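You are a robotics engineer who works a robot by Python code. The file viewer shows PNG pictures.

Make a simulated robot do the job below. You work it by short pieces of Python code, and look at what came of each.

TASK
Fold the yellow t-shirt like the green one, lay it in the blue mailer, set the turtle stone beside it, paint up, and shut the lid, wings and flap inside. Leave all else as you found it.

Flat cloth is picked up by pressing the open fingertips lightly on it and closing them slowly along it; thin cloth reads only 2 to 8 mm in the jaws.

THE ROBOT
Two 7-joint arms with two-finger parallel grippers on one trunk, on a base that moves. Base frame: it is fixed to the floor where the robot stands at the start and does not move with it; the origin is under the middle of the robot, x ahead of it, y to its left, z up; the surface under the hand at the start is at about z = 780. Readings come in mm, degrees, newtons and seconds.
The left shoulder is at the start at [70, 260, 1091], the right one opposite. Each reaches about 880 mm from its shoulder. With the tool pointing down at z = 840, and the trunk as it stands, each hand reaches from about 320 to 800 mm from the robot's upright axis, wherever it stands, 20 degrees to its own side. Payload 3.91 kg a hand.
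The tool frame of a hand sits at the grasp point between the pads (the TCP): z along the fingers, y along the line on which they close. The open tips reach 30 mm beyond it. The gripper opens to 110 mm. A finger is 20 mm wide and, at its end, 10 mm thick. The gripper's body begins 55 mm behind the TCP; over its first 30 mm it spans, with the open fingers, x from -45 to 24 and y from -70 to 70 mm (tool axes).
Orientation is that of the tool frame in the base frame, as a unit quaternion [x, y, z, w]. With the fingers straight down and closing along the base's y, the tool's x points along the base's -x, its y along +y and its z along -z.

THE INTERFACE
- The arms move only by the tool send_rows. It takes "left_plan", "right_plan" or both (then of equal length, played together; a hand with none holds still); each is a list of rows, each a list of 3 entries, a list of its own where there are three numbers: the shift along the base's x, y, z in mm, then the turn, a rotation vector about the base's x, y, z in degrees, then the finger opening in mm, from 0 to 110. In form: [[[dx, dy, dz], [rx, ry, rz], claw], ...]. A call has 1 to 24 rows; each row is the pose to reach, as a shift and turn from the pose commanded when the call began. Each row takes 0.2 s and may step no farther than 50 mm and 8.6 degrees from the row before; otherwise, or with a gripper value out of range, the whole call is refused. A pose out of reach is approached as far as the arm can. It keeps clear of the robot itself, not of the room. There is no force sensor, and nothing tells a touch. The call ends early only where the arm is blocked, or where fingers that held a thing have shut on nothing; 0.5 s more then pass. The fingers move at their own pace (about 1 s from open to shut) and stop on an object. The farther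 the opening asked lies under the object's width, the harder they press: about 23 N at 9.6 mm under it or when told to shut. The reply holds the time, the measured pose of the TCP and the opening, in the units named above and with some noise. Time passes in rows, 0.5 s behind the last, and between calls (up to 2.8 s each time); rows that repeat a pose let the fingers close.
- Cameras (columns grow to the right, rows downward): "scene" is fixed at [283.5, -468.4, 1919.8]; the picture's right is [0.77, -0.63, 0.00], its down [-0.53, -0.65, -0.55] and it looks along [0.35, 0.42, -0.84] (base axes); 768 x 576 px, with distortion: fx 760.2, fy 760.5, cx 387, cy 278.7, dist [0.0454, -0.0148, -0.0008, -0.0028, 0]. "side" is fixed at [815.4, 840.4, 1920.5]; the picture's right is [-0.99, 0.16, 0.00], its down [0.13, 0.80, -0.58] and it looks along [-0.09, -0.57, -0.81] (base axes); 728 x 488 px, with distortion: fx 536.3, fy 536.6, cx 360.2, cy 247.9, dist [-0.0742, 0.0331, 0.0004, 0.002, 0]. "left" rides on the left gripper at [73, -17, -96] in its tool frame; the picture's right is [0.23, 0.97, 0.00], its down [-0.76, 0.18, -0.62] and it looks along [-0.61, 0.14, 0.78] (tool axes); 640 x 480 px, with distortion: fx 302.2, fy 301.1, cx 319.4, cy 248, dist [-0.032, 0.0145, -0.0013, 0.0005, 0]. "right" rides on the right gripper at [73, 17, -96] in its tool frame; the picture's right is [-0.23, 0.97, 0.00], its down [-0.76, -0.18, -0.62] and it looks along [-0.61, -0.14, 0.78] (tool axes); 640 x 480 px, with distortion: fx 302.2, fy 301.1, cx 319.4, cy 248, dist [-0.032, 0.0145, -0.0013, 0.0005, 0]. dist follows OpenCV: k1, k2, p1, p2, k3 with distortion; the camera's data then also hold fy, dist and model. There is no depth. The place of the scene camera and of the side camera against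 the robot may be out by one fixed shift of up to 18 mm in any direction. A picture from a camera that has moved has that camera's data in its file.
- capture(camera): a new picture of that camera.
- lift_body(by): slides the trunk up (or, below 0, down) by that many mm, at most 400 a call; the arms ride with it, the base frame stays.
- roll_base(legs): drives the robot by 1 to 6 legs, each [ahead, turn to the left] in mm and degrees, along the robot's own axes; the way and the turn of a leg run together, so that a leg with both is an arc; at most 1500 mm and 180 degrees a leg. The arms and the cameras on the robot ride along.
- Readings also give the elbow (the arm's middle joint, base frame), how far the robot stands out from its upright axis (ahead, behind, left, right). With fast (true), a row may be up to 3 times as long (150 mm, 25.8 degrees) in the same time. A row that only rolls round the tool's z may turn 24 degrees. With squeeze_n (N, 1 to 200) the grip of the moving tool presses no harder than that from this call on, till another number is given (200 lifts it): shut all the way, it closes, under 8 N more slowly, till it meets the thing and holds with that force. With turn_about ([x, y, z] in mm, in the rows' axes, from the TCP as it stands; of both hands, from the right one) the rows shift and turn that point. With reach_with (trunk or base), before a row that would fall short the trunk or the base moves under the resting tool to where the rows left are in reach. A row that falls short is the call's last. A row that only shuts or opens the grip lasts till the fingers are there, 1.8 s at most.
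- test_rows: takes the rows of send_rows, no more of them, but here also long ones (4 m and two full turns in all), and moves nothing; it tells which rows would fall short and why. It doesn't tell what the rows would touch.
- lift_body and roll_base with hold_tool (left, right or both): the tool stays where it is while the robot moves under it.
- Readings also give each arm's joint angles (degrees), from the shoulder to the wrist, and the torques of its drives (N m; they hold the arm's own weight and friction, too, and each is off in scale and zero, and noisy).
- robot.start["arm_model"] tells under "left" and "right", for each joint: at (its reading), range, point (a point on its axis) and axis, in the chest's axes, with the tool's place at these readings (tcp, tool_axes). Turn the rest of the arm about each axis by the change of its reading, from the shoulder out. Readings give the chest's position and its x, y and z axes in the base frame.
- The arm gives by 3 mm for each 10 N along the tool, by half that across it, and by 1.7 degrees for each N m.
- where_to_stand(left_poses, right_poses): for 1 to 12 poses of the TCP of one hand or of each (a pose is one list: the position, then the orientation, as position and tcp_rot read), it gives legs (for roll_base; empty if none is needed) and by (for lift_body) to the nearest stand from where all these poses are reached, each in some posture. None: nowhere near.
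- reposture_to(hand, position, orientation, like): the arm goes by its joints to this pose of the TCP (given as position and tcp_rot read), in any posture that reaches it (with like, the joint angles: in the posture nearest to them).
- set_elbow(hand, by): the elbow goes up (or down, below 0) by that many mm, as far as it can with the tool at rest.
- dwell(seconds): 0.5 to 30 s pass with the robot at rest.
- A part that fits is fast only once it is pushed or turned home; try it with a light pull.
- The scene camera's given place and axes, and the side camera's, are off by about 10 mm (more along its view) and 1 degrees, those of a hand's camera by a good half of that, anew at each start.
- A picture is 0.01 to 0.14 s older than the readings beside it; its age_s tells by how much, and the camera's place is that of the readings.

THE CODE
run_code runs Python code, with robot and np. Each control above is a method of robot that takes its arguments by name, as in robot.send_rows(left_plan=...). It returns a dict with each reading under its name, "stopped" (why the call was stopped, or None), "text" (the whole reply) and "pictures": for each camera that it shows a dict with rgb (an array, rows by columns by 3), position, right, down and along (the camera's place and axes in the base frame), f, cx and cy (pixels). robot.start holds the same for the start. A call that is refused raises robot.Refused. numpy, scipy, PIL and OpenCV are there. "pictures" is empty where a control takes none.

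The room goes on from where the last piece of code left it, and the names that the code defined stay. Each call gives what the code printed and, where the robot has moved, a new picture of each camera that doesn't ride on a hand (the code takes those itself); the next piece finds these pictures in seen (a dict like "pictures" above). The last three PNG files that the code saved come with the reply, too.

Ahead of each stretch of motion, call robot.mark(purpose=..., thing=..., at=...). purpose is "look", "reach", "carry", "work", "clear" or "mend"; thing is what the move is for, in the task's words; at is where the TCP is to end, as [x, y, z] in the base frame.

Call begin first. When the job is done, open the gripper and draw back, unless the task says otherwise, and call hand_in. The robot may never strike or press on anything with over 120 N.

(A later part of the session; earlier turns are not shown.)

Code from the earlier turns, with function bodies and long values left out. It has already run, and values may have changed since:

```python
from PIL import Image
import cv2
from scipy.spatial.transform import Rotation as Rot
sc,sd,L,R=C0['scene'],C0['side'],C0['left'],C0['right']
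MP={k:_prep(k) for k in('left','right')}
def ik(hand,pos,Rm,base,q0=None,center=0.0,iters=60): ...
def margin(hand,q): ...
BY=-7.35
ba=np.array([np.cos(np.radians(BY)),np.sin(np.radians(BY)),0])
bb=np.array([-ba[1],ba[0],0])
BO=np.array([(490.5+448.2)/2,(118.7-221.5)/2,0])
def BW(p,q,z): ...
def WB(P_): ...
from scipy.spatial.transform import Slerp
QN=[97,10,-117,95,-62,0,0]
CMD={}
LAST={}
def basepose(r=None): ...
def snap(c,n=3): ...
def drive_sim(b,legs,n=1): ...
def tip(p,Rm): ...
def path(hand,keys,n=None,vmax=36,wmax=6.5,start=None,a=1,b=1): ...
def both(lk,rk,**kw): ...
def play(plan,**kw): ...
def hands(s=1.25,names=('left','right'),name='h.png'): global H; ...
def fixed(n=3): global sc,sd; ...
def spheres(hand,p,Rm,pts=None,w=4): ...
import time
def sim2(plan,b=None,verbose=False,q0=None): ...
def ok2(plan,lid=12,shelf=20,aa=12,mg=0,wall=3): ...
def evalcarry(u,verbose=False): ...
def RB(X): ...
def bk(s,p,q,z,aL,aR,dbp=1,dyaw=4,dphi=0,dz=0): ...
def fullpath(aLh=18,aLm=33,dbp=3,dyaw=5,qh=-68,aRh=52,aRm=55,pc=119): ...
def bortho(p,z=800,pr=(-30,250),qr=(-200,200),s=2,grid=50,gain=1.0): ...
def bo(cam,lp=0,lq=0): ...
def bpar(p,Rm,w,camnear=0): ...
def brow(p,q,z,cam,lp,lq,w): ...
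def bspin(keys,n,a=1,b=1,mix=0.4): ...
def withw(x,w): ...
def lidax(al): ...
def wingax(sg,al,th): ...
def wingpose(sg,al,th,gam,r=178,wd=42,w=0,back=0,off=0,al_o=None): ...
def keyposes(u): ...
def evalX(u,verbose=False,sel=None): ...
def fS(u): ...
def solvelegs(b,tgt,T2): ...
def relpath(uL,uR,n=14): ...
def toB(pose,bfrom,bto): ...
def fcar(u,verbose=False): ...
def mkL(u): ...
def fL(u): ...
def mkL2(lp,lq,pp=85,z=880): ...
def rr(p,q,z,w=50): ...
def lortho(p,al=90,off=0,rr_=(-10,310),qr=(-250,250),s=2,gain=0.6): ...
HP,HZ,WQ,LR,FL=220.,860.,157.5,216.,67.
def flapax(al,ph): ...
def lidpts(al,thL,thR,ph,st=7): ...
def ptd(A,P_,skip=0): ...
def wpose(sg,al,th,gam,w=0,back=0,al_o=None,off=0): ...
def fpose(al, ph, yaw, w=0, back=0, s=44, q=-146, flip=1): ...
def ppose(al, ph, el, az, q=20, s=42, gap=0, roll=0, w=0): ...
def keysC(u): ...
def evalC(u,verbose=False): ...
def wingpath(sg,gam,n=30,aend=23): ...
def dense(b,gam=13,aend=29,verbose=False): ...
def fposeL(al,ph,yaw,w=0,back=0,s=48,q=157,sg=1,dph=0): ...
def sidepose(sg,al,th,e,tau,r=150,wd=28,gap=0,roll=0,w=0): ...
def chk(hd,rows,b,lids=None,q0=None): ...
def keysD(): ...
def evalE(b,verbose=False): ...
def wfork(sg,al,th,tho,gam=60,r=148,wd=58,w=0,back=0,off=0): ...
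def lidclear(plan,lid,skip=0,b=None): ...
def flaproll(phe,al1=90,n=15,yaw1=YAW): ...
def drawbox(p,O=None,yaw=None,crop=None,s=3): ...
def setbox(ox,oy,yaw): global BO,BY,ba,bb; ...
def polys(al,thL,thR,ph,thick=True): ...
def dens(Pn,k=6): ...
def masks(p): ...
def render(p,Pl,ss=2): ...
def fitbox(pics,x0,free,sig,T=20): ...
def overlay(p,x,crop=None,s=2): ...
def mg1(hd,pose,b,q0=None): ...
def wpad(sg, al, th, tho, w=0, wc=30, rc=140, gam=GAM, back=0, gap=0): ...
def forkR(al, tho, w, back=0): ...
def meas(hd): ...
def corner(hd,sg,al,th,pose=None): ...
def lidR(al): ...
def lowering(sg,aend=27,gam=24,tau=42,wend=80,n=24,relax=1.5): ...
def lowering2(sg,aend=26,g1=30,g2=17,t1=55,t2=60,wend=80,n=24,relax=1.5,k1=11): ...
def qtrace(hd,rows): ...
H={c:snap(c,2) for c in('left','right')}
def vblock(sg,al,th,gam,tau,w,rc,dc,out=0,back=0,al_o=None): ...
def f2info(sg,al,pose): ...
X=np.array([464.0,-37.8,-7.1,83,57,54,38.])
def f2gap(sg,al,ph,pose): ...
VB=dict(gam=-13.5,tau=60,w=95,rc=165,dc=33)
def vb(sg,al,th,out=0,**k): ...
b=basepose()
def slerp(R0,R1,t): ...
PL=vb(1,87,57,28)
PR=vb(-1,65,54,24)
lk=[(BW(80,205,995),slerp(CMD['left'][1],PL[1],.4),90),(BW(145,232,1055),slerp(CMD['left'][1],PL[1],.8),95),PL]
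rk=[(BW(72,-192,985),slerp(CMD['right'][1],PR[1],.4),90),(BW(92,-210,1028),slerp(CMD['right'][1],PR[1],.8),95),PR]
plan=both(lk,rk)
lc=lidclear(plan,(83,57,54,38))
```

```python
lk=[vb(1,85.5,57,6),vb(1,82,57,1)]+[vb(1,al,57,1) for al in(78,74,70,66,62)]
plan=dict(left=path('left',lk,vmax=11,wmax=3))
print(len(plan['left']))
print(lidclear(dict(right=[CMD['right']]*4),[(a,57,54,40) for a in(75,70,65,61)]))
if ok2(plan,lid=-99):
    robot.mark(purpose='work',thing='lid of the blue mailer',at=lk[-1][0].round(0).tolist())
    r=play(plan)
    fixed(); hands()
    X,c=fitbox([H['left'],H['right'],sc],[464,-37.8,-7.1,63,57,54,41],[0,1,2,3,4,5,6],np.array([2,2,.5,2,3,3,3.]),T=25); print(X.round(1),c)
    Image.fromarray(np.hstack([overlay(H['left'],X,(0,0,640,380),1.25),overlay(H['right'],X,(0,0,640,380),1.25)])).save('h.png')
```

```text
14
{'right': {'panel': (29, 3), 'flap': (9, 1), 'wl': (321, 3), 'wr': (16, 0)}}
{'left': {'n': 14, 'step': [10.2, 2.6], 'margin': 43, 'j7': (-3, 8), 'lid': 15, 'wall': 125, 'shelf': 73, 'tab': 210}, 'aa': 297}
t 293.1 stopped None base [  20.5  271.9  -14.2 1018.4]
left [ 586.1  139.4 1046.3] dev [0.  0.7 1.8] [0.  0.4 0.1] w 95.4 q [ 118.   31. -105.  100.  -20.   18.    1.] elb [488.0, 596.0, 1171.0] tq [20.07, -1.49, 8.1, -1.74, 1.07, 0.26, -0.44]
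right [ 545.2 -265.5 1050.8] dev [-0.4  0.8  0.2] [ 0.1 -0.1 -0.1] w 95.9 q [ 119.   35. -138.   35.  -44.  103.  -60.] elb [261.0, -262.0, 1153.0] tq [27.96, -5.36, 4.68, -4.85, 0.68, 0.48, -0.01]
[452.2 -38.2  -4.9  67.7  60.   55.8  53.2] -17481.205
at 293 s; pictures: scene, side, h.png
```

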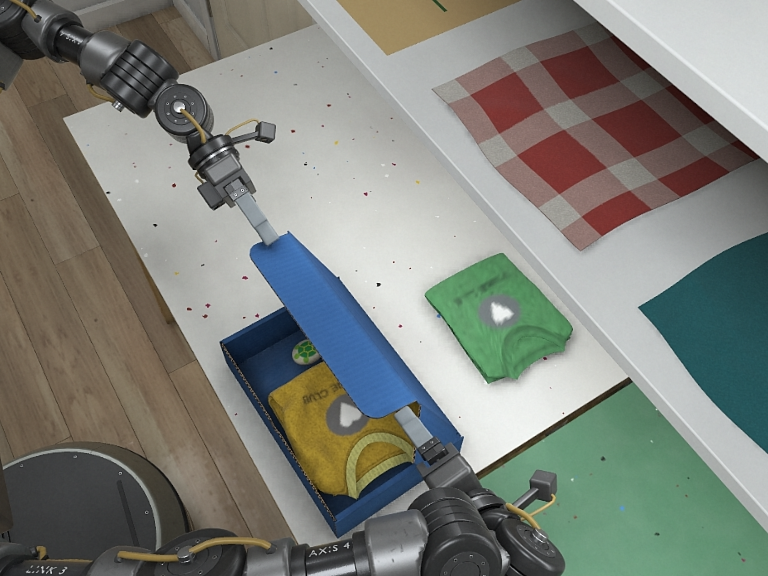

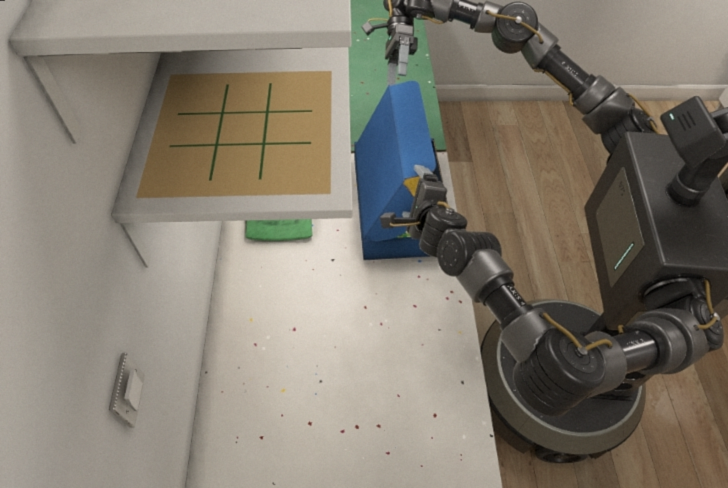

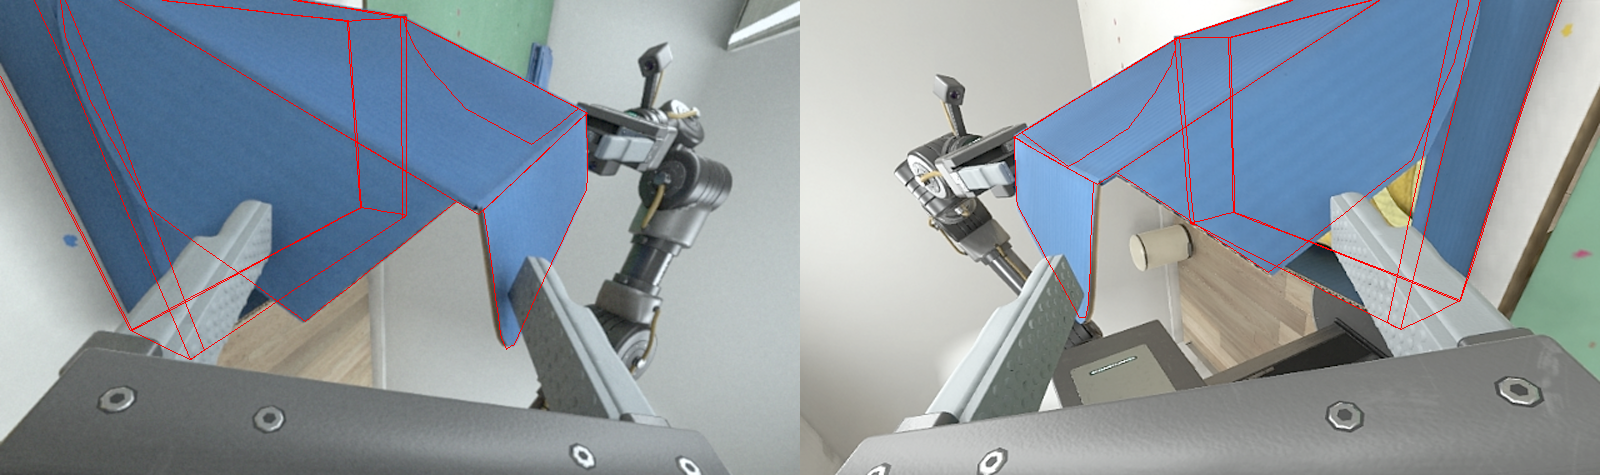

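```python
sc=snap('scene',8); sd=snap('side',8); H={c:snap(c,6) for c in('left','right')}
def z(p,box,s,g=0.7):
    im=cv2.resize(np.ascontiguousarray(p['rgb'][box[1]:box[3],box[0]:box[2]]),None,fx=s,fy=s,interpolation=cv2.INTER_CUBIC); return (255*(im/255.)**g).astype(np.uint8)
Image.fromarray(np.hstack([z(sc,(380,370,480,470),7),z(sd,(345,190,445,290),7)])).save('a.png')
Image.fromarray(np.hstack([z(H['left'],(0,0,200,240),3.5,.55),z(H['right'],(440,0,640,240),3.5,.6)])).save('b.png')
for i in range(3):
    r=robot.capture(camera='left'); print(r['left_position'],r['left_tcp_rot'],r['left_joint torques'])
print(CMD['left'][0],Rot.from_matrix(CMD['left'][1]).as_quat())
```

```text
Traceback (most recent call last):
  File "code175", line 7, in <module>
    r=robot.capture(camera='left'); print(r['left_position'],r['left_tcp_rot'],r['left_joint torques'])
                                          ~^^^^^^^^^^^^^^^^^
KeyError: 'left_position'
at 293 s; pictures: a.png, b.png
```

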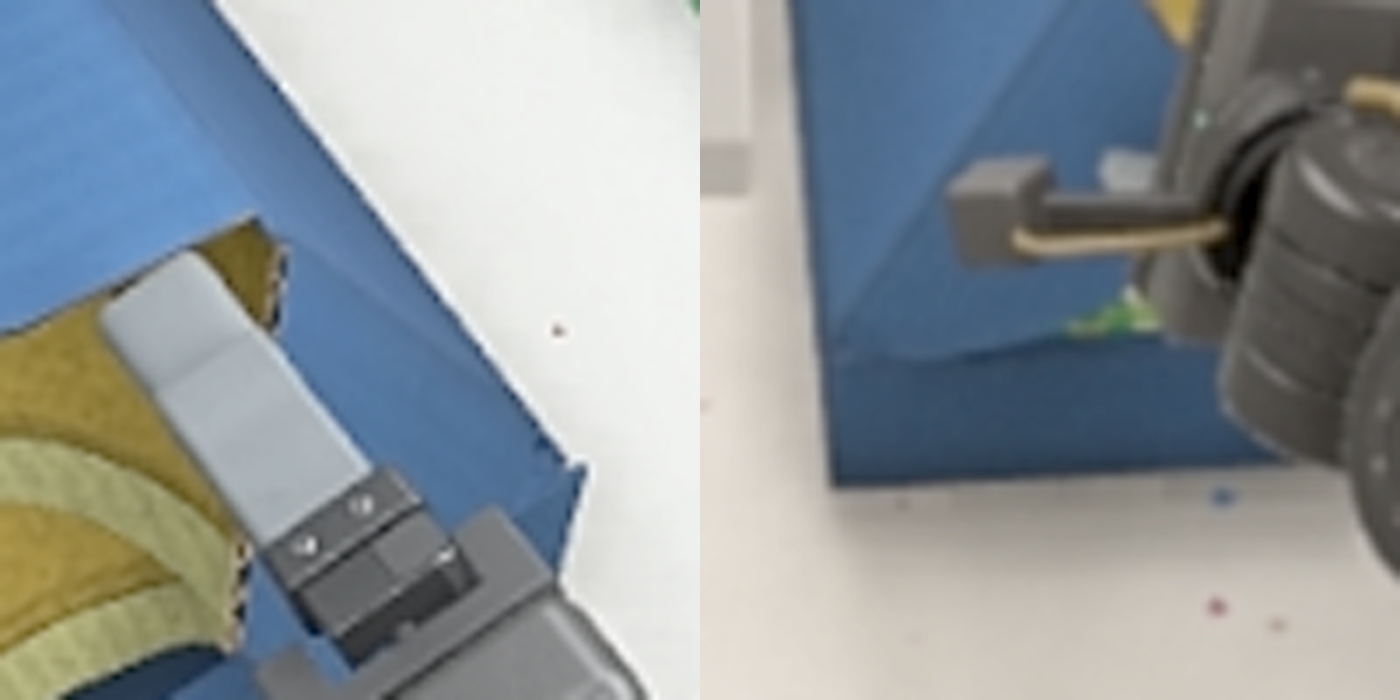

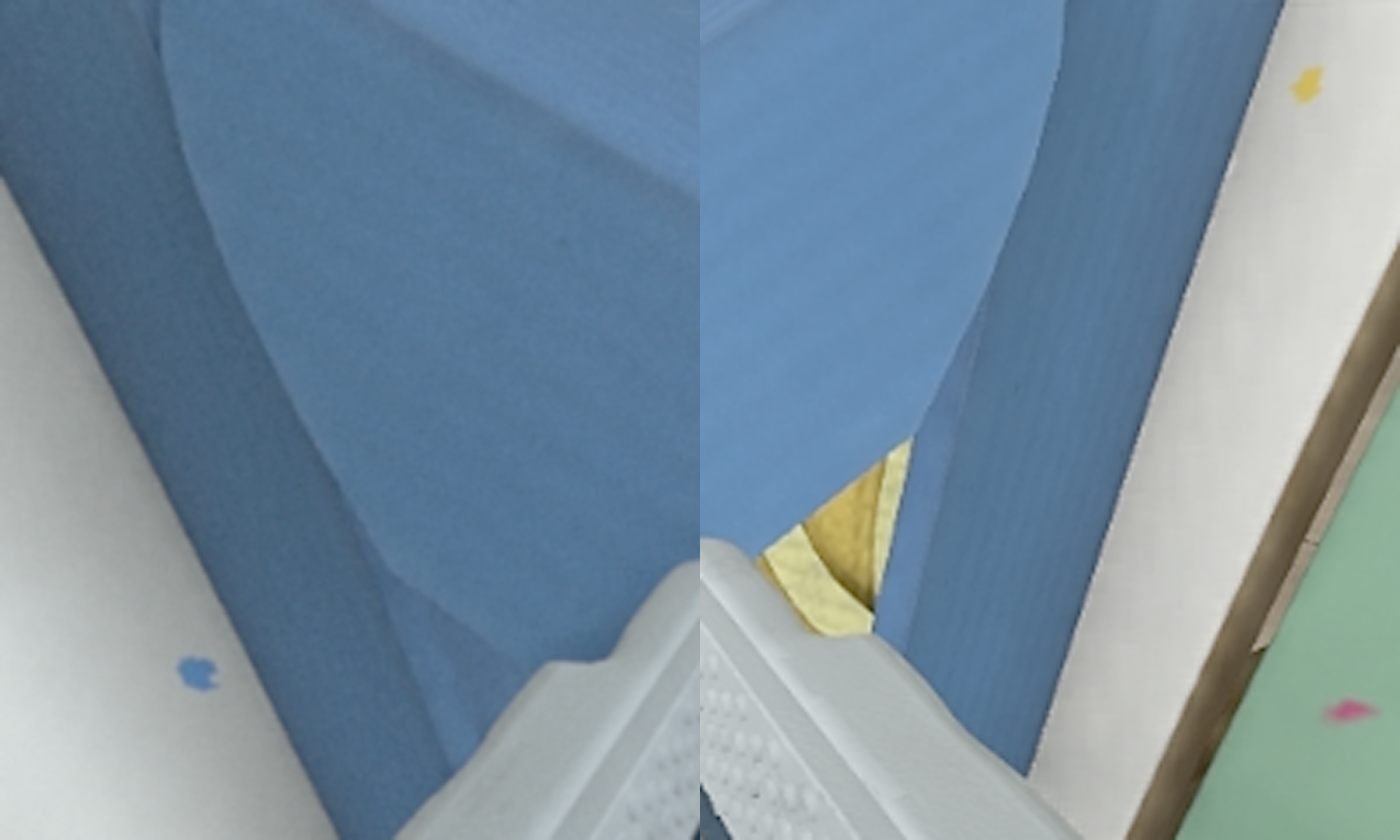

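```python
X,c=fitbox([H['left'],H['right'],sc,sd],X,[0,1,2,3,4,5,6],np.array([1,1,.3,1,2,2,2.]),T=30); print(X.round(1),c)
b=basepose(); al=X[3]
def f1info(sg,al,pose):
    p,R_,w=pose; r_,d_=lidax(al); s=np.sign(R_[:,1]@bb)*sg; out=[]
    for k in(-1,1):
        P_=p+30*R_[:,2]+k*10*R_[:,0]+s*w/2*R_[:,1]-BW(HP,0,HZ); out.append([P_@r_,P_@d_,P_@bb*sg])
    return np.round(out,1)
print('L f1',f1info(1,al,CMD['left']).tolist(),'f2',f2gap(1,al,X[6],CMD['left']).tolist())
print('R f1',f1info(-1,al,CMD['right']).tolist(),'f2',f2gap(-1,al,X[6],CMD['right']).tolist(),f2info(-1,al,CMD['right']).tolist())
for gam,tau,w,rc,dc in((-20,60,100,144,33),(-20,65,100,140,33),(-20,55,104,146,33),(-17,60,108,138,33),(-17,65,108,134,33),(-22,60,90,153,33),(-25,60,80,160,33),(-20,70,100,138,33)):
    k=dict(gam=gam,tau=tau,w=w,rc=rc,dc=dc)
    print(k,f2gap(-1,al,53,vb(-1,al,55,1,**k))[0].tolist(),f2gap(-1,al,40,vb(-1,al,98,0,**k))[0].tolist(),[mg1('right',vb(-1,al,th,o,**k),b,LAST['right_joint angles']) for th,o in((55,15),(55,0),(98,0))],[mg1('left',vb(1,a,98,0,**k),b,LAST['left_joint angles']) for a in(68,40,25,20)])
```

```text
[451.9 -38.7  -4.7  67.7  57.7  57.1  53.3] -13805.412
L f1 [[154.8, 40.9, 185.5], [152.1, 21.1, 184.7]] f2 [[-3.4, 37.9, 138.9], [6.2, 20.3, 138.1]]
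R f1 [[164.0, 47.6, 216.9], [160.2, 28.0, 217.7]] f2 [[2.8, 41.1, 168.8], [11.5, 23.2, 169.6]] [[244.0, 30.4, 168.8], [240.3, 10.8, 169.6]]
{'gam': -20, 'tau': 60, 'w': 100, 'rc': 144, 'dc': 33} [1.0, 17.9, 140.0] [-3.1, 18.0, 105.7] [7, 12, 15] [48, 25, 17, 15]
{'gam': -20, 'tau': 65, 'w': 100, 'rc': 140, 'dc': 33} [1.7, 16.7, 147.8] [-2.1, 17.0, 113.4] [2, 9, 16] [50, 26, 18, 17]
{'gam': -20, 'tau': 55, 'w': 104, 'rc': 146, 'dc': 33} [1.3, 18.7, 130.4] [-3.0, 18.9, 96.0] [11, 9, 11] [45, 26, 16, 15]
{'gam': -17, 'tau': 60, 'w': 108, 'rc': 138, 'dc': 33} [0.9, 20.8, 136.1] [-3.9, 20.8, 101.7] [12, 15, 17] [48, 25, 17, 15]
{'gam': -17, 'tau': 65, 'w': 108, 'rc': 134, 'dc': 33} [1.7, 19.8, 144.5] [-2.8, 20.0, 110.1] [8, 12, 18] [49, 25, 18, 17]
{'gam': -22, 'tau': 60, 'w': 90, 'rc': 153, 'dc': 33} [1.0, 18.3, 144.9] [-3.2, 18.4, 110.7] [4, 9, 15] [48, 25, 16, 15]
{'gam': -25, 'tau': 60, 'w': 80, 'rc': 160, 'dc': 33} [-0.4, 16.8, 149.8] [-4.2, 16.7, 115.7] [-2, 5, 14] [48, 26, 16, 15]
{'gam': -20, 'tau': 70, 'w': 100, 'rc': 138, 'dc': 33} [3.2, 16.5, 155.8] [-0.6, 17.1, 121.5] [-3, 5, 14] [49, 26, 20, 19]
at 293 s; pictures: none, as the robot has not moved
```

```python
VB=dict(gam=-18,tau=60,w=106,rc=140,dc=33)
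al=67.7
print(f2gap(-1,al,53,vb(-1,al,56,1)).tolist(),f2gap(-1,al,53,vb(-1,al+1,56,8)).tolist(),f2gap(1,al,53,vb(1,al+1,58,3)).tolist())
rA=path('right',[vb(-1,al+1,56,10),vb(-1,al,56,1)],n=7); lA=[tuple(CMD['left'])]*4
lA=lA+path('left',[vb(1,al+.5,58,3,gam=-15,rc=148,w=103),vb(1,al-1,58,1)],n=8)
rA=rA+path('right',[vb(-1,al-1,56,1)],n=5,start=rA[-1])
ths=[66,75,84,91,96,98.5]
lC=path('left',[vb(1,al-1.5,t) for t in ths],n=10,start=lA[-1]); rC=path('right',[vb(-1,al-1.5,t) for t in ths],n=10,start=rA[-1])
plan=dict(left=lA+lC,right=rA+rC)
print([f2gap(1,al-.7,53,p)[0].tolist() for p in lA[3:]])
if ok2(plan,lid=-99):
    robot.mark(purpose='work',thing='wings of the blue mailer',at=lC[-1][0].round(0).tolist())
    r=play(plan)
    fixed(); hands()
    X,c=fitbox([H['left'],H['right'],sc],[*X[:3],66,96,96,48],[0,1,2,3,4,5,6],np.array([2,2,.5,2,3,3,3.]),T=25); print(X.round(1),c)
    Image.fromarray(np.hstack([overlay(H['left'],X,(0,0,640,380),1.25),overlay(H['right'],X,(0,0,640,380),1.25)])).save('h.png')
```

```text
[[1.5, 19.9, 136.0], [8.0, 1.0, 136.0]] [[4.1, 16.9, 143.0], [10.3, -2.2, 143.0]] [[4.1, 16.9, 135.8], [10.3, -2.2, 135.8]]
[[-1.7, 35.8, 138.9], [-0.7, 34.4, 138.8], [0.6, 32.5, 138.7], [2.1, 30.4, 138.5], [3.8, 28.3, 138.2], [5.2, 26.2, 137.8], [6.5, 24.4, 137.4], [4.2, 22.6, 135.8], [0.7, 20.8, 133.8]]
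{'left': {'n': 22, 'step': [5.2, 1.5], 'margin': 43, 'j7': (-1, 2), 'lid': 29, 'wall': 107, 'shelf': 157, 'tab': 207}, 'right': {'n': 22, 'step': [7.7, 1.9], 'margin': 10, 'j7': (-49, -11), 'lid': 29, 'wall': 107, 'shelf': 135, 'tab': 206}, 'aa': 195}
t 297.9 stopped None base [  20.8  271.8  -14.2 1019.2]
left [ 592.   106.8 1035.9] dev [0.6 1.5 0.5] [0.5 0.3 0.3] w 106.5 q [ 115.   26. -103.   94.  -22.   20.    8.] elb [499.0, 561.0, 1164.0] tq [21.84, -3.18, 10.15, -2.32, 2.16, -0.12, -0.32]
right [ 565.3 -205.1 1035.7] dev [-0.5 -1.5  0.3] [-0.5  0.1 -0.1] w 106.4 q [ 118.   36. -130.   48.  -30.   92.  -38.] elb [255.0, -268.0, 1152.0] tq [28.07, -7.78, 8.94, -2.59, 1.14, 0.8, 0.1]
[406.7 -19.   -9.6  71.9  93.4  79.   40.9] -19127.275
at 298 s; pictures: scene, side, h.png
```

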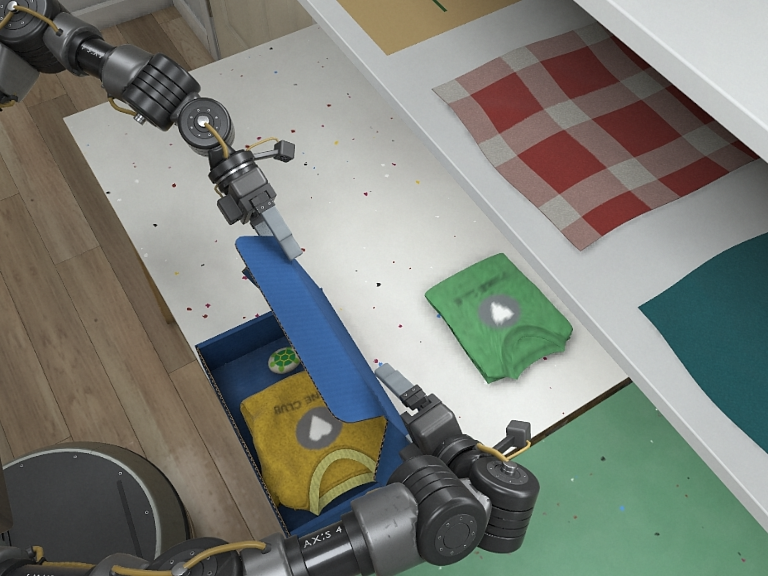

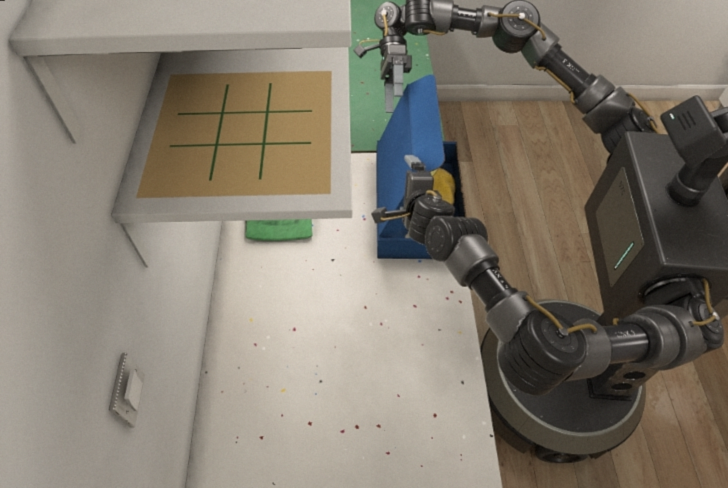

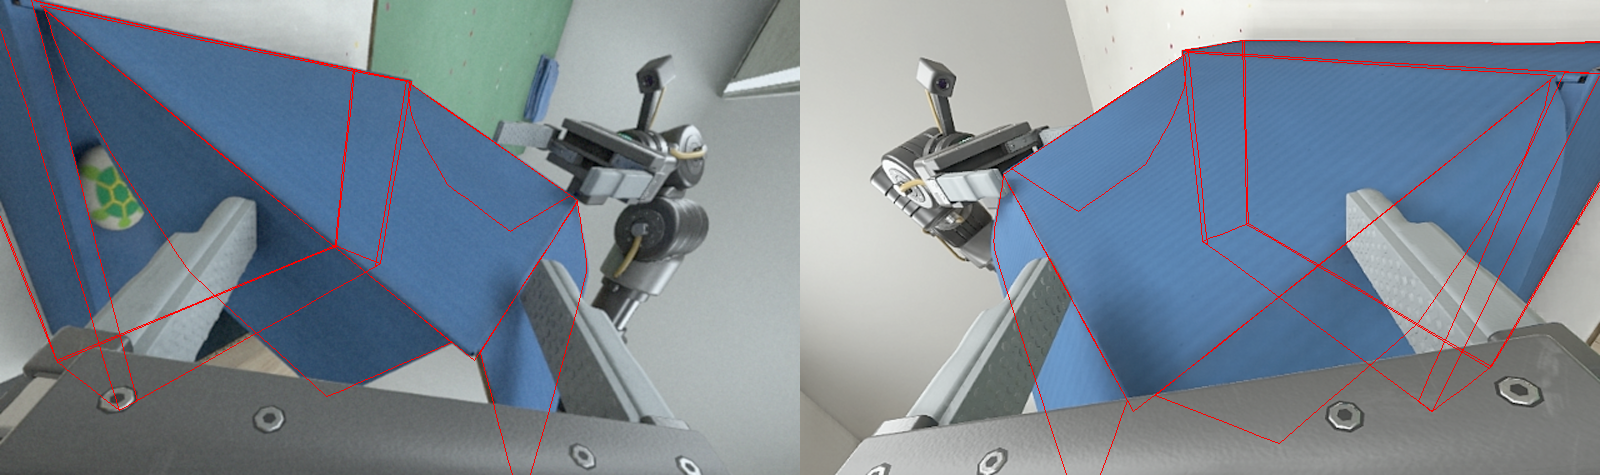

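```python
sc=snap('scene',6); sd=snap('side',6); H={c:snap(c,8) for c in('left','right')}
Image.fromarray(np.hstack([z(H['left'],(0,0,140,200),5,.55),z(H['right'],(500,20,640,220),5,.6)])).save('b.png')
X,c=fitbox([H['left'],H['right'],sc,sd],[*X[:4],93,57,41],[0,1,2,3,4,6],np.array([1,1,.3,1,2,2.]),T=25); print(X.round(1),c)
a=overlay(sc,X,(150,200,450,550),2); b_=overlay(sd,X,(330,50,530,283),3)
Image.fromarray(np.hstack([a[:699],b_[:699]])).save('ov.png')
Image.fromarray(np.hstack([bortho(sc,780,(-80,380),(-330,420),1),bortho(sd,780,(-80,380),(-330,420),1)])).save('a.png')
for hd,sg in(('left',1),('right',-1)): print(hd,f1info(sg,X[3],CMD[hd]).tolist(),f2info(sg,X[3],CMD[hd]).tolist(),f2gap(sg,X[3],X[6],CMD[hd]).tolist())
```

```text
[406.7 -18.8  -9.6  71.9  93.2  57.   40. ] -19846.744
left [[127.5, 24.1, 153.4], [123.3, 4.6, 155.1]] [[215.8, 0.3, 99.8], [211.6, -19.2, 101.5]] [[-1.9, 0.0, 99.8], [10.4, -15.7, 101.5]]
right [[119.3, -1.1, 156.5], [115.1, -20.5, 154.8]] [[210.4, -16.3, 104.4], [206.2, -35.8, 102.8]] [[7.4, -14.8, 104.4], [19.6, -30.5, 102.8]]
at 298 s; pictures: b.png, ov.png, a.png
```

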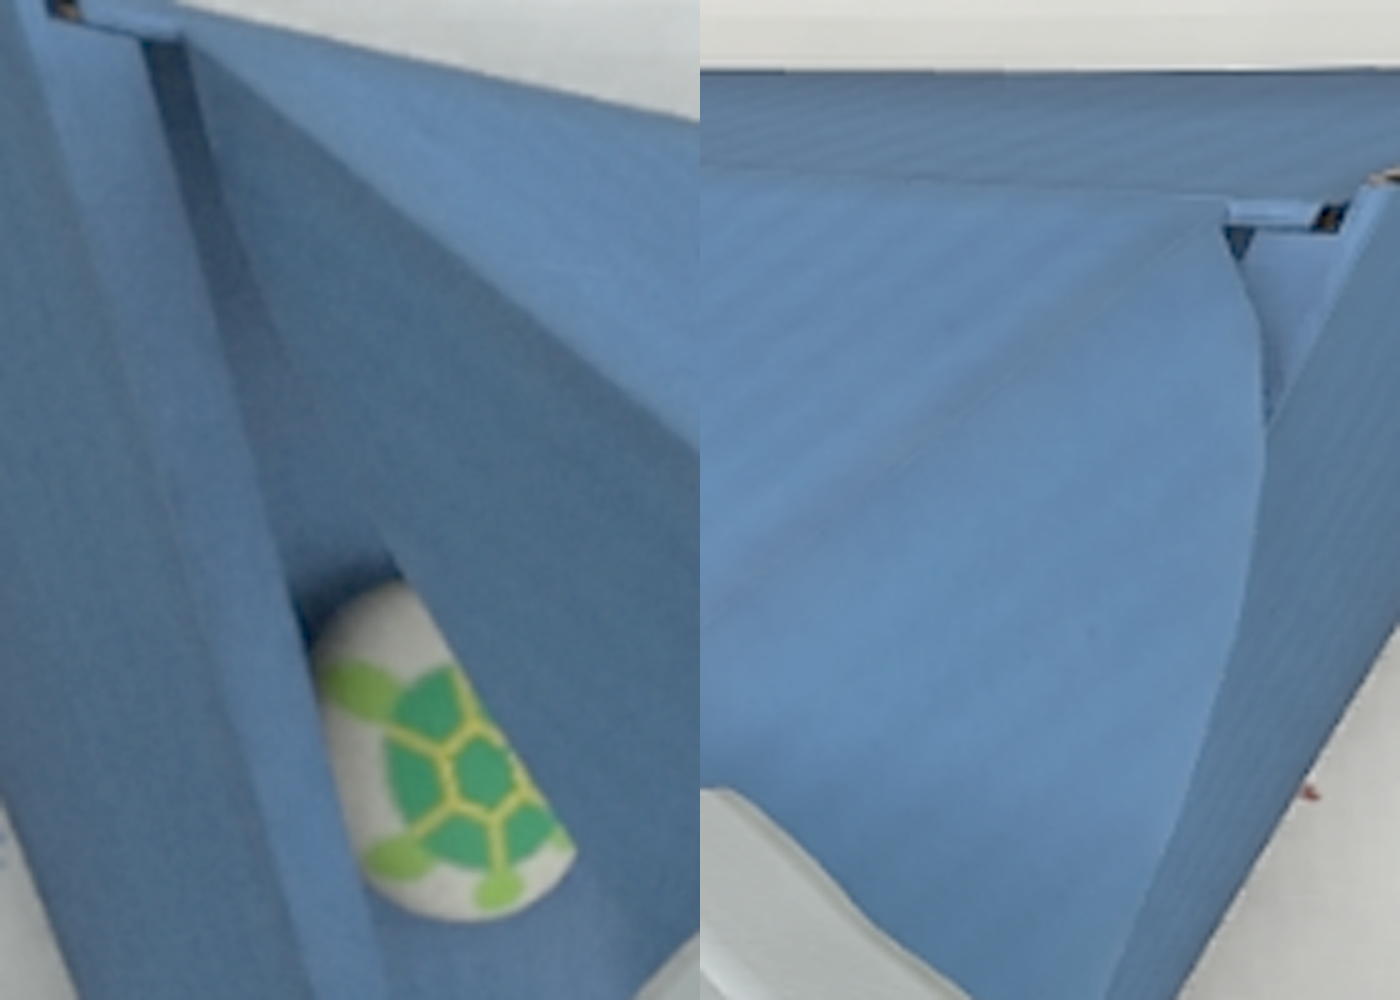

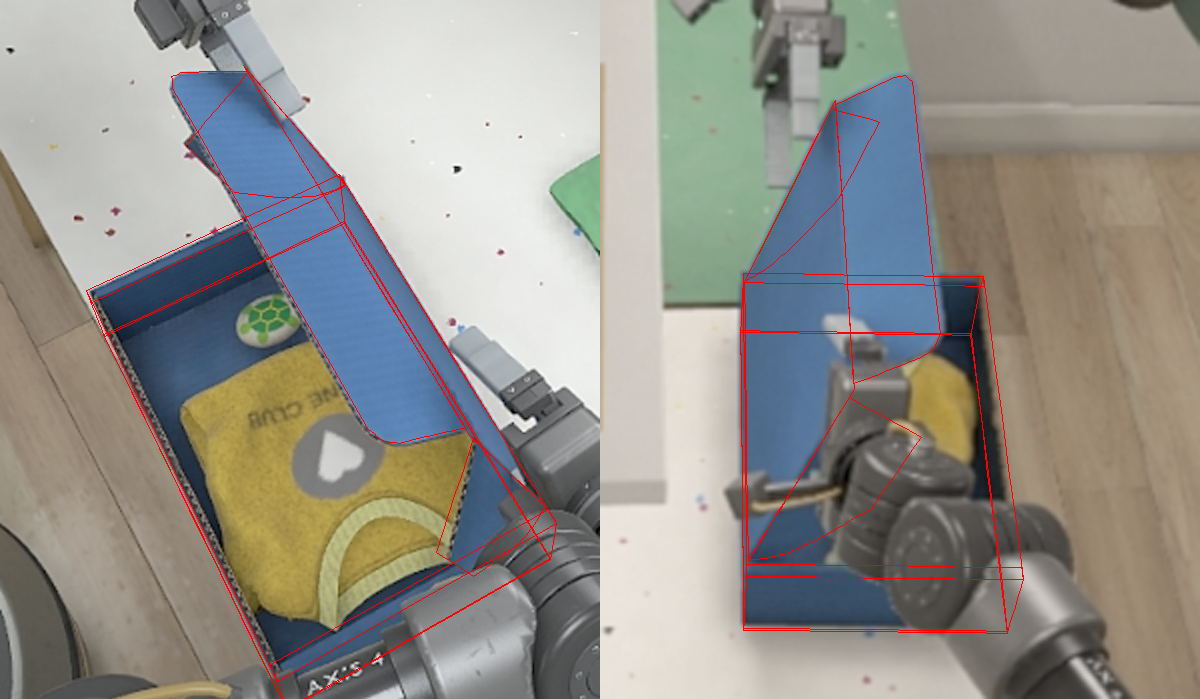

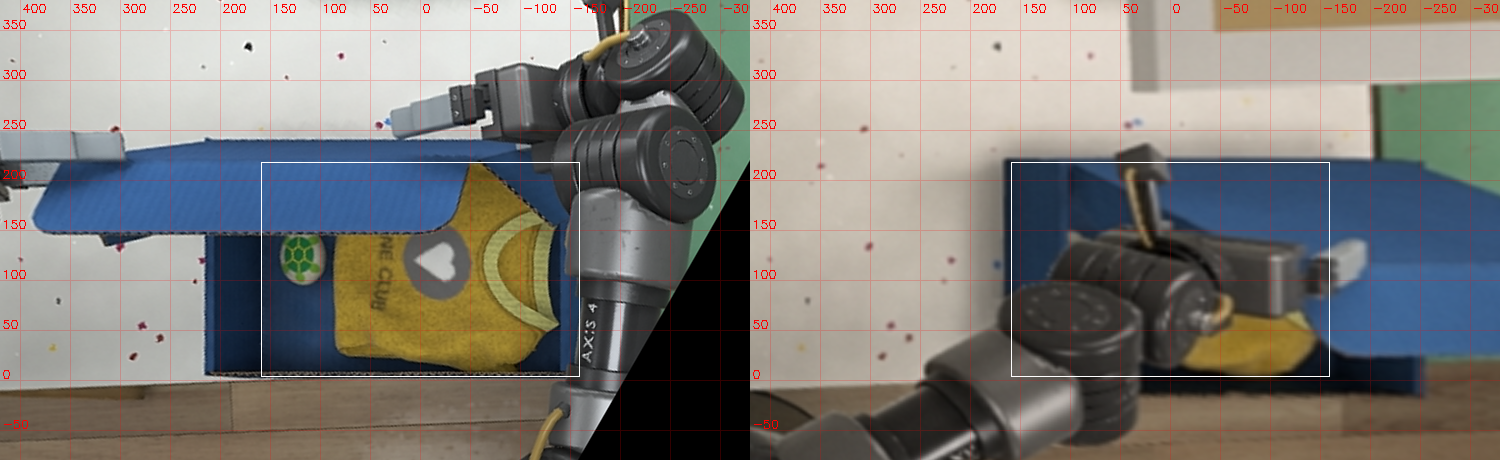

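```python
BOXNOW=tuple(X[:3]); BOXFIN=(458.,-40.,-7.8)
def wpinch(sg,al,th,w=0,back=0,psi=32,rc=178,wc=58,box=None):
    if box is not None: old=(BO[0],BO[1],BY); setbox(*box)
    r_,w_,n_=wingax(sg,al,th); a=np.radians(psi); e=np.cos(a)*r_+np.sin(a)*w_; x=-np.sin(a)*r_+np.cos(a)*w_; zz=-e
    P_=BW(HP,sg*WQ,HZ)+rc*r_+wc*w_+back*e
    if box is not None: setbox(*old)
    return (P_,np.c_[x,np.cross(zz,x),zz],float(w))
def inbox(box,f,*a,**k):
    old=(BO[0],BO[1],BY); setbox(*box); o=f(*a,**k); setbox(*old); return o
print(MP['left'][5],MP['right'][5],QN)
setbox(*BOXNOW)
for hd,sg in(('left',1),('right',-1)):
    for th in(57,75,95):
        p,R_,w=wpinch(sg,60,th,6); A=spheres(hd,p,R_,None,w); print(hd,th,{k:round(ptd(A,v),0) for k,v in lidpts(60,th,th,40).items()})
```

```text
[[  -66.   170.]
 [  -23.   147.]
 [ -147.   147.]
 [    2.   144.]
 [  -84.    84.]
 [ -115.   115.]
 [-3600.  3600.]] [[  -66.   170.]
 [  -23.   147.]
 [ -147.   147.]
 [    2.   144.]
 [  -84.    84.]
 [ -115.   115.]
 [-3600.  3600.]] [97, 10, -117, 95, -62, 0, 0]
left 57 {'panel': np.float64(37.0), 'flap': np.float64(24.0), 'wl': np.float64(-1.0), 'wr': np.float64(310.0)}
left 75 {'panel': np.float64(37.0), 'flap': np.float64(17.0), 'wl': np.float64(-1.0), 'wr': np.float64(280.0)}
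left 95 {'panel': np.float64(35.0), 'flap': np.float64(12.0), 'wl': np.float64(-1.0), 'wr': np.float64(234.0)}
right 57 {'panel': np.float64(37.0), 'flap': np.float64(24.0), 'wl': np.float64(310.0), 'wr': np.float64(-1.0)}
right 75 {'panel': np.float64(37.0), 'flap': np.float64(17.0), 'wl': np.float64(280.0), 'wr': np.float64(-1.0)}
right 95 {'panel': np.float64(35.0), 'flap': np.float64(12.0), 'wl': np.float64(234.0), 'wr': np.float64(-1.0)}
at 298 s; pictures: none, as the robot has not moved
```

```python
def lidpress(al,r=125,q=30,gap=0,w=60,lean=35,ldir=150,cam=180):
    # both fingertips on the lid's top; the body leans toward ldir (box frame)
    r_,d_=lidax(al); Rm=bo(cam,lean*np.cos(np.radians(ldir)),lean*np.sin(np.radians(ldir)))
    c=np.array([(x,y,0) for x in(-8,8) for y in(-9-w/2,9+w/2)])@Rm.T; dep=(c@d_).max()
    C_=BW(HP,q,HZ)+r*r_-(1.5+gap+dep)*d_; return (tip(C_,Rm),Rm,float(w))
def lerpbox(t): return tuple(np.array(BOXNOW)*(1-t)+np.array(BOXFIN)*t)
def seqs():
    S={}
    for hd,sg in(('left',1),('right',-1)):
        S[hd]=[wpinch(sg,80,57,36,55,box=BOXNOW),wpinch(sg,80,57,0,0,box=BOXNOW),wpinch(sg,76,76,box=lerpbox(.3)),wpinch(sg,70,95,box=lerpbox(.6)),wpinch(sg,50,95,box=BOXFIN),wpinch(sg,32,95,box=BOXFIN),wpinch(sg,32,95,30,50,box=BOXFIN)]
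    S['left']+=[inbox(BOXFIN,lidpress,32,lean=45,ldir=180,q=120,gap=60),inbox(BOXFIN,lidpress,32,lean=15,ldir=180),inbox(BOXFIN,lidpress,0,lean=15,ldir=180)]
    S['right']+=[wpinch(-1,32,95,30,110,box=BOXFIN),inbox(BOXFIN,ppose,21,42,45,0,q=0),inbox(BOXFIN,ppose,21,75,35,0,q=0),inbox(BOXFIN,ppose,16,104,20,0,q=0)]
    return S
SQ=seqs()
def evalstand(b,verbose=False):
    out={}
    for hd in SQ:
        q=np.array(QN,float); ms=[]
        for i,(p,R_,w) in enumerate(SQ[hd]):
            q,e,pts=ik(hd,p,R_,b,q,center=5,iters=70 if i==0 else 36); m=min(margin(hd,q),q[3]-15) if e<1.5 else -e
            dw=np.hypot(*(pts[5][:2]-b[:2])); ms.append(min(m,(dw-230)/3,(88-abs(q[5]))+15))
            if verbose: print(hd,i,q.round(0),int(m),int(dw),pts[3].round(0))
        out[hd]=np.array(ms)
    return out
b0=basepose(); print(b0); t0=time.time()
for legs in([(-100,0)],[(-200,0)],[(-200,25)],[(-250,40)],[(-300,20)],[(-200,-20)]):
    for dz in(0,-100):
        b=np.array(drive_sim(b0,legs)[-1]); b[3]+=dz; o=evalstand(b); print(legs,dz,b.round(0),{k:v.round(0).astype(int).tolist() for k,v in o.items()})
print(time.time()-t0)
```

```text
[20.8, 271.8, np.float64(-14.187712639617374), 1019.2]
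[(-100, 0)] 0 [ -76.  296.  -14. 1019.] {'left': [21, 25, 18, 10, 2, -45, -68, 1, -80, -78], 'right': [19, 24, 25, 24, 32, 29, 19, 8, -40, -10, 12]}
[(-100, 0)] -100 [-76. 296. -14. 919.] {'left': [19, 23, 17, 8, 5, -28, -46, -15, -82, -71], 'right': [16, 20, 21, 20, 35, 25, 15, 5, -80, -37, 2]}
[(-200, 0)] 0 [-173.  321.  -14. 1019.] {'left': [19, 18, 13, 2, 11, 13, 4, -26, -126, -119], 'right': [14, 10, 27, 28, 53, 48, 39, 27, -11, 3, 11]}
[(-200, 0)] -100 [-173.  321.  -14.  919.] {'left': [12, 5, 3, -16, 7, 8, -9, -55, -125, -107], 'right': [-18, -17, 7, 20, 45, 47, 36, 23, -25, -7, 15]}
[(-200, 25)] 0 [-178.  278.   11. 1019.] {'left': [-48, -72, -67, -88, -43, -32, -17, -138, -226, -227], 'right': [6, 13, 15, 15, 31, 28, 18, 7, -43, -11, 10]}
[(-200, 25)] -100 [-178.  278.   11.  919.] {'left': [-65, -83, -100, -94, -55, -26, -9, -142, -251, -226], 'right': [5, 9, 10, 10, 28, 24, 14, 4, -81, -37, 2]}
[(-250, 40)] 0 [-223.  247.   26. 1019.] {'left': [-141, -177, -167, -184, -160, -142, -106, -246, -304, -300], 'right': [23, 30, 29, 29, 28, 27, 12, 5, -42, -11, 7]}
[(-250, 40)] -100 [-223.  247.   26.  919.] {'left': [-157, -185, -192, -179, -165, -137, -102, -239, -313, -305], 'right': [-32, 1, -7, -3, 12, 22, 13, 2, -81, -37, 3]}
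[(-300, 20)] 0 [-277.  294.    6. 1019.] {'left': [-82, -105, -113, -134, -77, -60, -29, -173, -243, -227], 'right': [7, 4, 26, 27, 48, 43, 41, 29, -11, 4, 18]}
[(-300, 20)] -100 [-277.  294.    6.  919.] {'left': [-100, -119, -122, -140, -85, -52, -23, -183, -275, -260], 'right': [-29, -28, 7, 22, 45, 43, 37, 25, -18, -5, 17]}
[(-200, -20)] 0 [-161.  353.  -34. 1019.] {'left': [17, 21, 16, 11, 7, -27, -43, 15, -72, -52], 'right': [-42, -54, -26, 2, 33, 35, 38, 41, 3, 1, 10]}
[(-200, -20)] -100 [-161.  353.  -34.  919.] {'left': [15, 19, 14, 9, 8, -9, -19, -12, -87, -61], 'right': [-70, -77, -47, -19, 28, 33, 38, 41, -2, 1, 4]}
1.7327263355255127
at 298 s; pictures: none, as the robot has not moved
```

```python
def seqs(fin=BOXFIN,lq=90,lr=150,lean=40,ldir=140,cam=180,fq=50):
    S={}; lb=lambda t: tuple(np.array(BOXNOW)*(1-t)+np.array(fin)*t)
    for hd,sg in(('left',1),('right',-1)):
        S[hd]=[wpinch(sg,80,57,36,55,box=BOXNOW),wpinch(sg,80,57,0,0,box=BOXNOW),wpinch(sg,76,76,box=lb(.3)),wpinch(sg,70,95,box=lb(.6)),wpinch(sg,50,95,box=fin),wpinch(sg,32,95,box=fin),wpinch(sg,32,95,30,45,box=fin)]
    k=dict(lean=lean,ldir=ldir,cam=cam,r=lr)
    S['left']+=[inbox(fin,lidpress,32,q=lq+100,gap=30,**k),inbox(fin,lidpress,32,q=lq,**k),inbox(fin,lidpress,0,q=lq,**k)]
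    S['right']+=[wpinch(-1,32,95,30,100,box=fin),inbox(fin,ppose,21,42,40,-25,q=fq),inbox(fin,ppose,21,75,30,-25,q=fq),inbox(fin,ppose,16,104,20,-25,q=fq)]
    return S
SQ=seqs()
res=[]
for bx in(-200,-150,-100,-50):
  for by in(80,160,240,310):
    for h_ in(-35,-22,-10):
      for cz in(1020,):
        b=np.array([bx,by,h_,cz],float); o=evalstand(b); res.append((min(v.min() for v in o.values()),b,o))
res.sort(key=lambda t:-t[0])
for m,b,o in res[:14]: print(int(m),b,{k:v.round(0).astype(int).tolist() for k,v in o.items()})
print()
for legs in([(-130,0)],[(-160,0)],[(-160,-8)],[(-190,-8)]):
    for dz in(0,60):
        b=np.array(drive_sim(b0,legs)[-1]); b[3]+=dz; o=evalstand(b); print(legs,dz,b.round(0),{k:v.round(0).astype(int).tolist() for k,v in o.items()})
```

```text
-1 [-200.   80.  -10. 1020.] {'left': [21, 26, 23, 18, 23, 21, 10, 23, 26, 30], 'right': [21, 26, 24, 20, 34, 8, 12, 8, -2, 5, 9]}
-9 [-200.  160.  -10. 1020.] {'left': [21, 25, 22, 17, 20, 22, 8, 16, 21, 25], 'right': [21, 25, 25, 22, 45, 18, 23, 12, -9, 8, 8]}
-15 [-150.  310.  -10. 1020.] {'left': [20, 16, 10, 1, 9, 11, 4, 1, 1, 6], 'right': [19, 24, 25, 25, 45, 41, 31, 21, -16, -6, 1]}
-24 [-200.  240.  -10. 1020.] {'left': [20, 21, 19, 12, 19, 19, 11, 9, 8, 19], 'right': [20, 25, 25, 25, 50, 38, 36, 25, -9, 4, -24]}
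-25 [-200.  310.  -10. 1020.] {'left': [12, 6, 1, 2, 14, 16, 15, 2, -26, 2], 'right': [13, 9, 27, 28, 52, 46, 41, 30, -10, 1, -12]}
-27 [-150.  160.  -10. 1020.] {'left': [21, 26, 21, 16, 13, -8, -27, 19, 30, 35], 'right': [21, 25, 24, 20, 36, 17, 12, 11, -11, 3, 2]}
-27 [-150.  240.  -10. 1020.] {'left': [21, 25, 20, 14, 12, -3, -28, 27, 18, 23], 'right': [20, 25, 25, 23, 39, 36, 26, 15, -11, -1, -3]}
-32 [-200.   80.  -35. 1020.] {'left': [9, 15, 12, 9, 5, 4, -3, 10, 18, 24], 'right': [1, -32, -17, -11, 15, 19, 23, 26, 1, 5, 8]}
-32 [-150.  310.  -22. 1020.] {'left': [20, 24, 18, 12, 8, -10, -33, 25, 26, 30], 'right': [13, 8, 31, 31, 51, 45, 43, 31, -9, 0, -30]}
-38 [-200.   80.  -22. 1020.] {'left': [18, 23, 19, 15, 13, 9, 2, 8, 17, 24], 'right': [22, 16, 23, 21, 32, 19, 16, 11, -38, 2, 18]}
-38 [-200.  160.  -22. 1020.] {'left': [19, 24, 19, 15, 12, -17, -39, 20, 31, 36], 'right': [17, 10, 28, 27, 41, 27, 27, 24, -10, -36, 8]}
-40 [-150.   80.  -10. 1020.] {'left': [21, 26, 22, 17, 14, -20, -40, 20, 32, 36], 'right': [21, 26, 23, 18, 24, 17, 8, -1, -8, 7, 11]}
-44 [-150.  240.  -22. 1020.] {'left': [20, 24, 18, 13, 9, -44, -38, 23, 32, 35], 'right': [22, 22, 26, 26, 52, 39, 37, 26, -9, 1, -38]}
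-51 [-100.  240.  -10. 1020.] {'left': [22, 26, 20, 14, 8, -30, -52, 33, 22, 25], 'right': [19, 24, 23, 21, 29, 26, 17, 5, -28, -7, 6]}

[(-130, 0)] 0 [-105.  304.  -14. 1019.] {'left': [21, 25, 18, 9, 5, -30, -52, 31, 17, 21], 'right': [20, 24, 26, 25, 39, 35, 26, 16, -26, -9, -1]}
[(-130, 0)] 60 [-105.  304.  -14. 1079.] {'left': [21, 26, 19, 10, 4, -30, -58, 32, 18, 21], 'right': [22, 27, 29, 28, 39, 40, 31, 21, -11, -3, -10]}
[(-160, 0)] 0 [-134.  311.  -14. 1019.] {'left': [20, 24, 18, 8, 8, -12, -38, 27, 13, 19], 'right': [20, 24, 26, 26, 46, 42, 32, 21, -14, -6, 1]}
[(-160, 0)] 60 [-134.  311.  -14. 1079.] {'left': [21, 26, 19, 10, 8, 10, -3, 6, 14, 18], 'right': [22, 27, 29, 30, 46, 47, 37, 27, -11, -1, -19]}
[(-160, -8)] 0 [-131.  322.  -22. 1019.] {'left': [20, 24, 18, 12, 7, -20, -41, 28, 25, 29], 'right': [16, 11, 27, 28, 55, 49, 40, 29, -11, -4, -19]}
[(-160, -8)] 60 [-131.  322.  -22. 1079.] {'left': [20, 25, 18, 11, 5, -24, -49, 26, 26, 29], 'right': [23, 16, 28, 31, 55, 52, 45, 34, -7, 1, -39]}
[(-190, -8)] 0 [-160.  331.  -22. 1019.] {'left': [19, 23, 18, 11, 8, -4, -28, 26, 21, 27], 'right': [6, -2, 13, 28, 58, 55, 47, 35, -7, 0, -32]}
[(-190, -8)] 60 [-160.  331.  -22. 1079.] {'left': [20, 25, 19, 12, 7, -5, -33, 25, 23, 27], 'right': [11, 6, 30, 38, 48, 44, 46, 40, -2, -6, -51]}
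at 298 s; pictures: none, as the robot has not moved
```

```python
for legs in([(-190,0)],[(-200,3)],[(-215,0)],[(-110,24),(-110,-22)],[(-120,40),(-120,-36)]):
    for dz in(0,50):
        b=np.array(drive_sim(b0,legs)[-1]); b[3]+=dz; o=evalstand(b); print(legs,dz,b.round(0),{k:v.round(0).astype(int).tolist() for k,v in o.items()})
b=np.array(drive_sim(b0,[(-200,0)])[-1]); evalstand(b,True);
```

```text
[(-190, 0)] 0 [-163.  318.  -14. 1019.] {'left': [19, 20, 15, 4, 11, 13, 3, 6, 4, 9], 'right': [18, 13, 25, 27, 53, 48, 38, 27, -11, -2, -8]}
[(-190, 0)] 50 [-163.  318.  -14. 1069.] {'left': [20, 23, 17, 7, 12, 12, 5, 15, 6, 17], 'right': [22, 20, 28, 30, 53, 50, 42, 31, -10, 1, -25]}
[(-200, 3)] 0 [-174.  316.  -11. 1019.] {'left': [19, 12, 7, 2, 13, 15, 9, 1, -8, 7], 'right': [20, 14, 24, 26, 52, 47, 38, 27, -11, -2, -3]}
[(-200, 3)] 50 [-174.  316.  -11. 1069.] {'left': [20, 16, 11, 2, 11, 11, 11, 1, 1, 8], 'right': [21, 22, 27, 29, 52, 49, 42, 31, -10, 1, -20]}
[(-215, 0)] 0 [-188.  324.  -14. 1019.] {'left': [19, 13, 9, 3, 15, 16, 10, 1, 1, 4], 'right': [10, 5, 28, 32, 48, 44, 44, 32, -8, 1, -17]}
[(-215, 0)] 50 [-188.  324.  -14. 1069.] {'left': [20, 18, 13, 3, 13, 13, 11, 5, 2, 11], 'right': [13, 8, 31, 33, 53, 48, 48, 36, -4, 2, -33]}
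[(-110, 24), (-110, -22)] 0 [-198.  278.  -12. 1019.] {'left': [19, 17, 15, 7, 16, 17, 11, 9, 5, 15], 'right': [17, 11, 26, 27, 53, 44, 40, 29, -9, 3, -24]}
[(-110, 24), (-110, -22)] 50 [-198.  278.  -12. 1069.] {'left': [21, 22, 19, 10, 17, 16, 12, 9, 7, 17], 'right': [22, 17, 27, 29, 55, 46, 44, 33, -5, 1, -41]}
[(-120, 40), (-120, -36)] 0 [-213.  244.  -10. 1019.] {'left': [20, 12, 16, 9, 19, 19, 15, 8, 6, 16], 'right': [20, 14, 24, 25, 52, 41, 39, 28, -8, 6, -30]}
[(-120, 40), (-120, -36)] 50 [-213.  244.  -10. 1069.] {'left': [21, 20, 20, 12, 20, 19, 15, 8, 7, 17], 'right': [22, 23, 27, 28, 52, 40, 42, 29, -3, 1, -47]}
left 0 [ 120.    1. -101.   50.  -65.   10.  116.] 18 626 [ 273.  450. 1204.]
left 1 [ 115.   -5. -106.   38.  -60.   13.  112.] 18 658 [ 275.  411. 1171.]
left 2 [ 114.  -10. -104.   39.  -65.   -4.  132.] 12 632 [ 263.  380. 1163.]
left 3 [ 110.  -21. -101.   25.  -69.  -17.  145.] 2 621 [ 232.  318. 1133.]
left 4 [ 104.  -12. -101.   59.  -69.  -52.  167.] 11 569 [ 276.  364. 1099.]
left 5 [  93.  -10. -105.   68.  -60.  -81.  168.] 12 538 [ 291.  373. 1028.]
left 6 [ 84.  -6. -90.  79. -59. -97. 154.] 17 495 [301. 398. 978.]
left 7 [105. -10. -38.   4. -66. -33.  96.] -10 684 [ 279.  390. 1137.]
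left 8 [ 91. -19.  -7.  19. -39. -65.  70.] 3 675 [ 271.  345. 1058.]
left 9 [ 77. -16. -18.  41. -57. -66.  94.] 7 642 [279. 360. 969.]
right 0 [ 120.   23. -126.   29.  -57.   48.   76.] 13 799 [ 107. -150. 1183.]
right 1 [ 115.   20. -130.   25.  -47.   51.   83.] 9 815 [ 134. -135. 1152.]
right 2 [ 112.   31. -101.   49.  -57.   10.   94.] 27 771 [  98. -189. 1143.]
right 3 [109.  34. -95.  64. -56. -13. 118.] 28 731 [  90. -206. 1123.]
right 4 [ 96.  48. -94.  88. -25. -33. 111.] 53 693 [  34. -269. 1045.]
right 5 [ 80.  51. -99.  93.  22. -37.  85.] 47 667 [  12. -279.  968.]
right 6 [ 77.  56. -98. 103.  26. -41.  79.] 40 631 [ -21. -294.  963.]
right 7 [ 73.  62. -96. 115.  33. -45.  72.] 29 589 [ -59. -307.  956.]
right 8 [  51.  -13.    0.  106.   28. -114.  134.] 1 575 [150.  56. 813.]
right 9 [  48.  -17.    3.  107.   46. -104.  112.] 5 574 [137.  88. 798.]
right 10 [  48.  -22.   12.  103.   83. -101.   66.] -11 577 [140. 113. 807.]
at 298 s; pictures: none, as the robot has not moved
```

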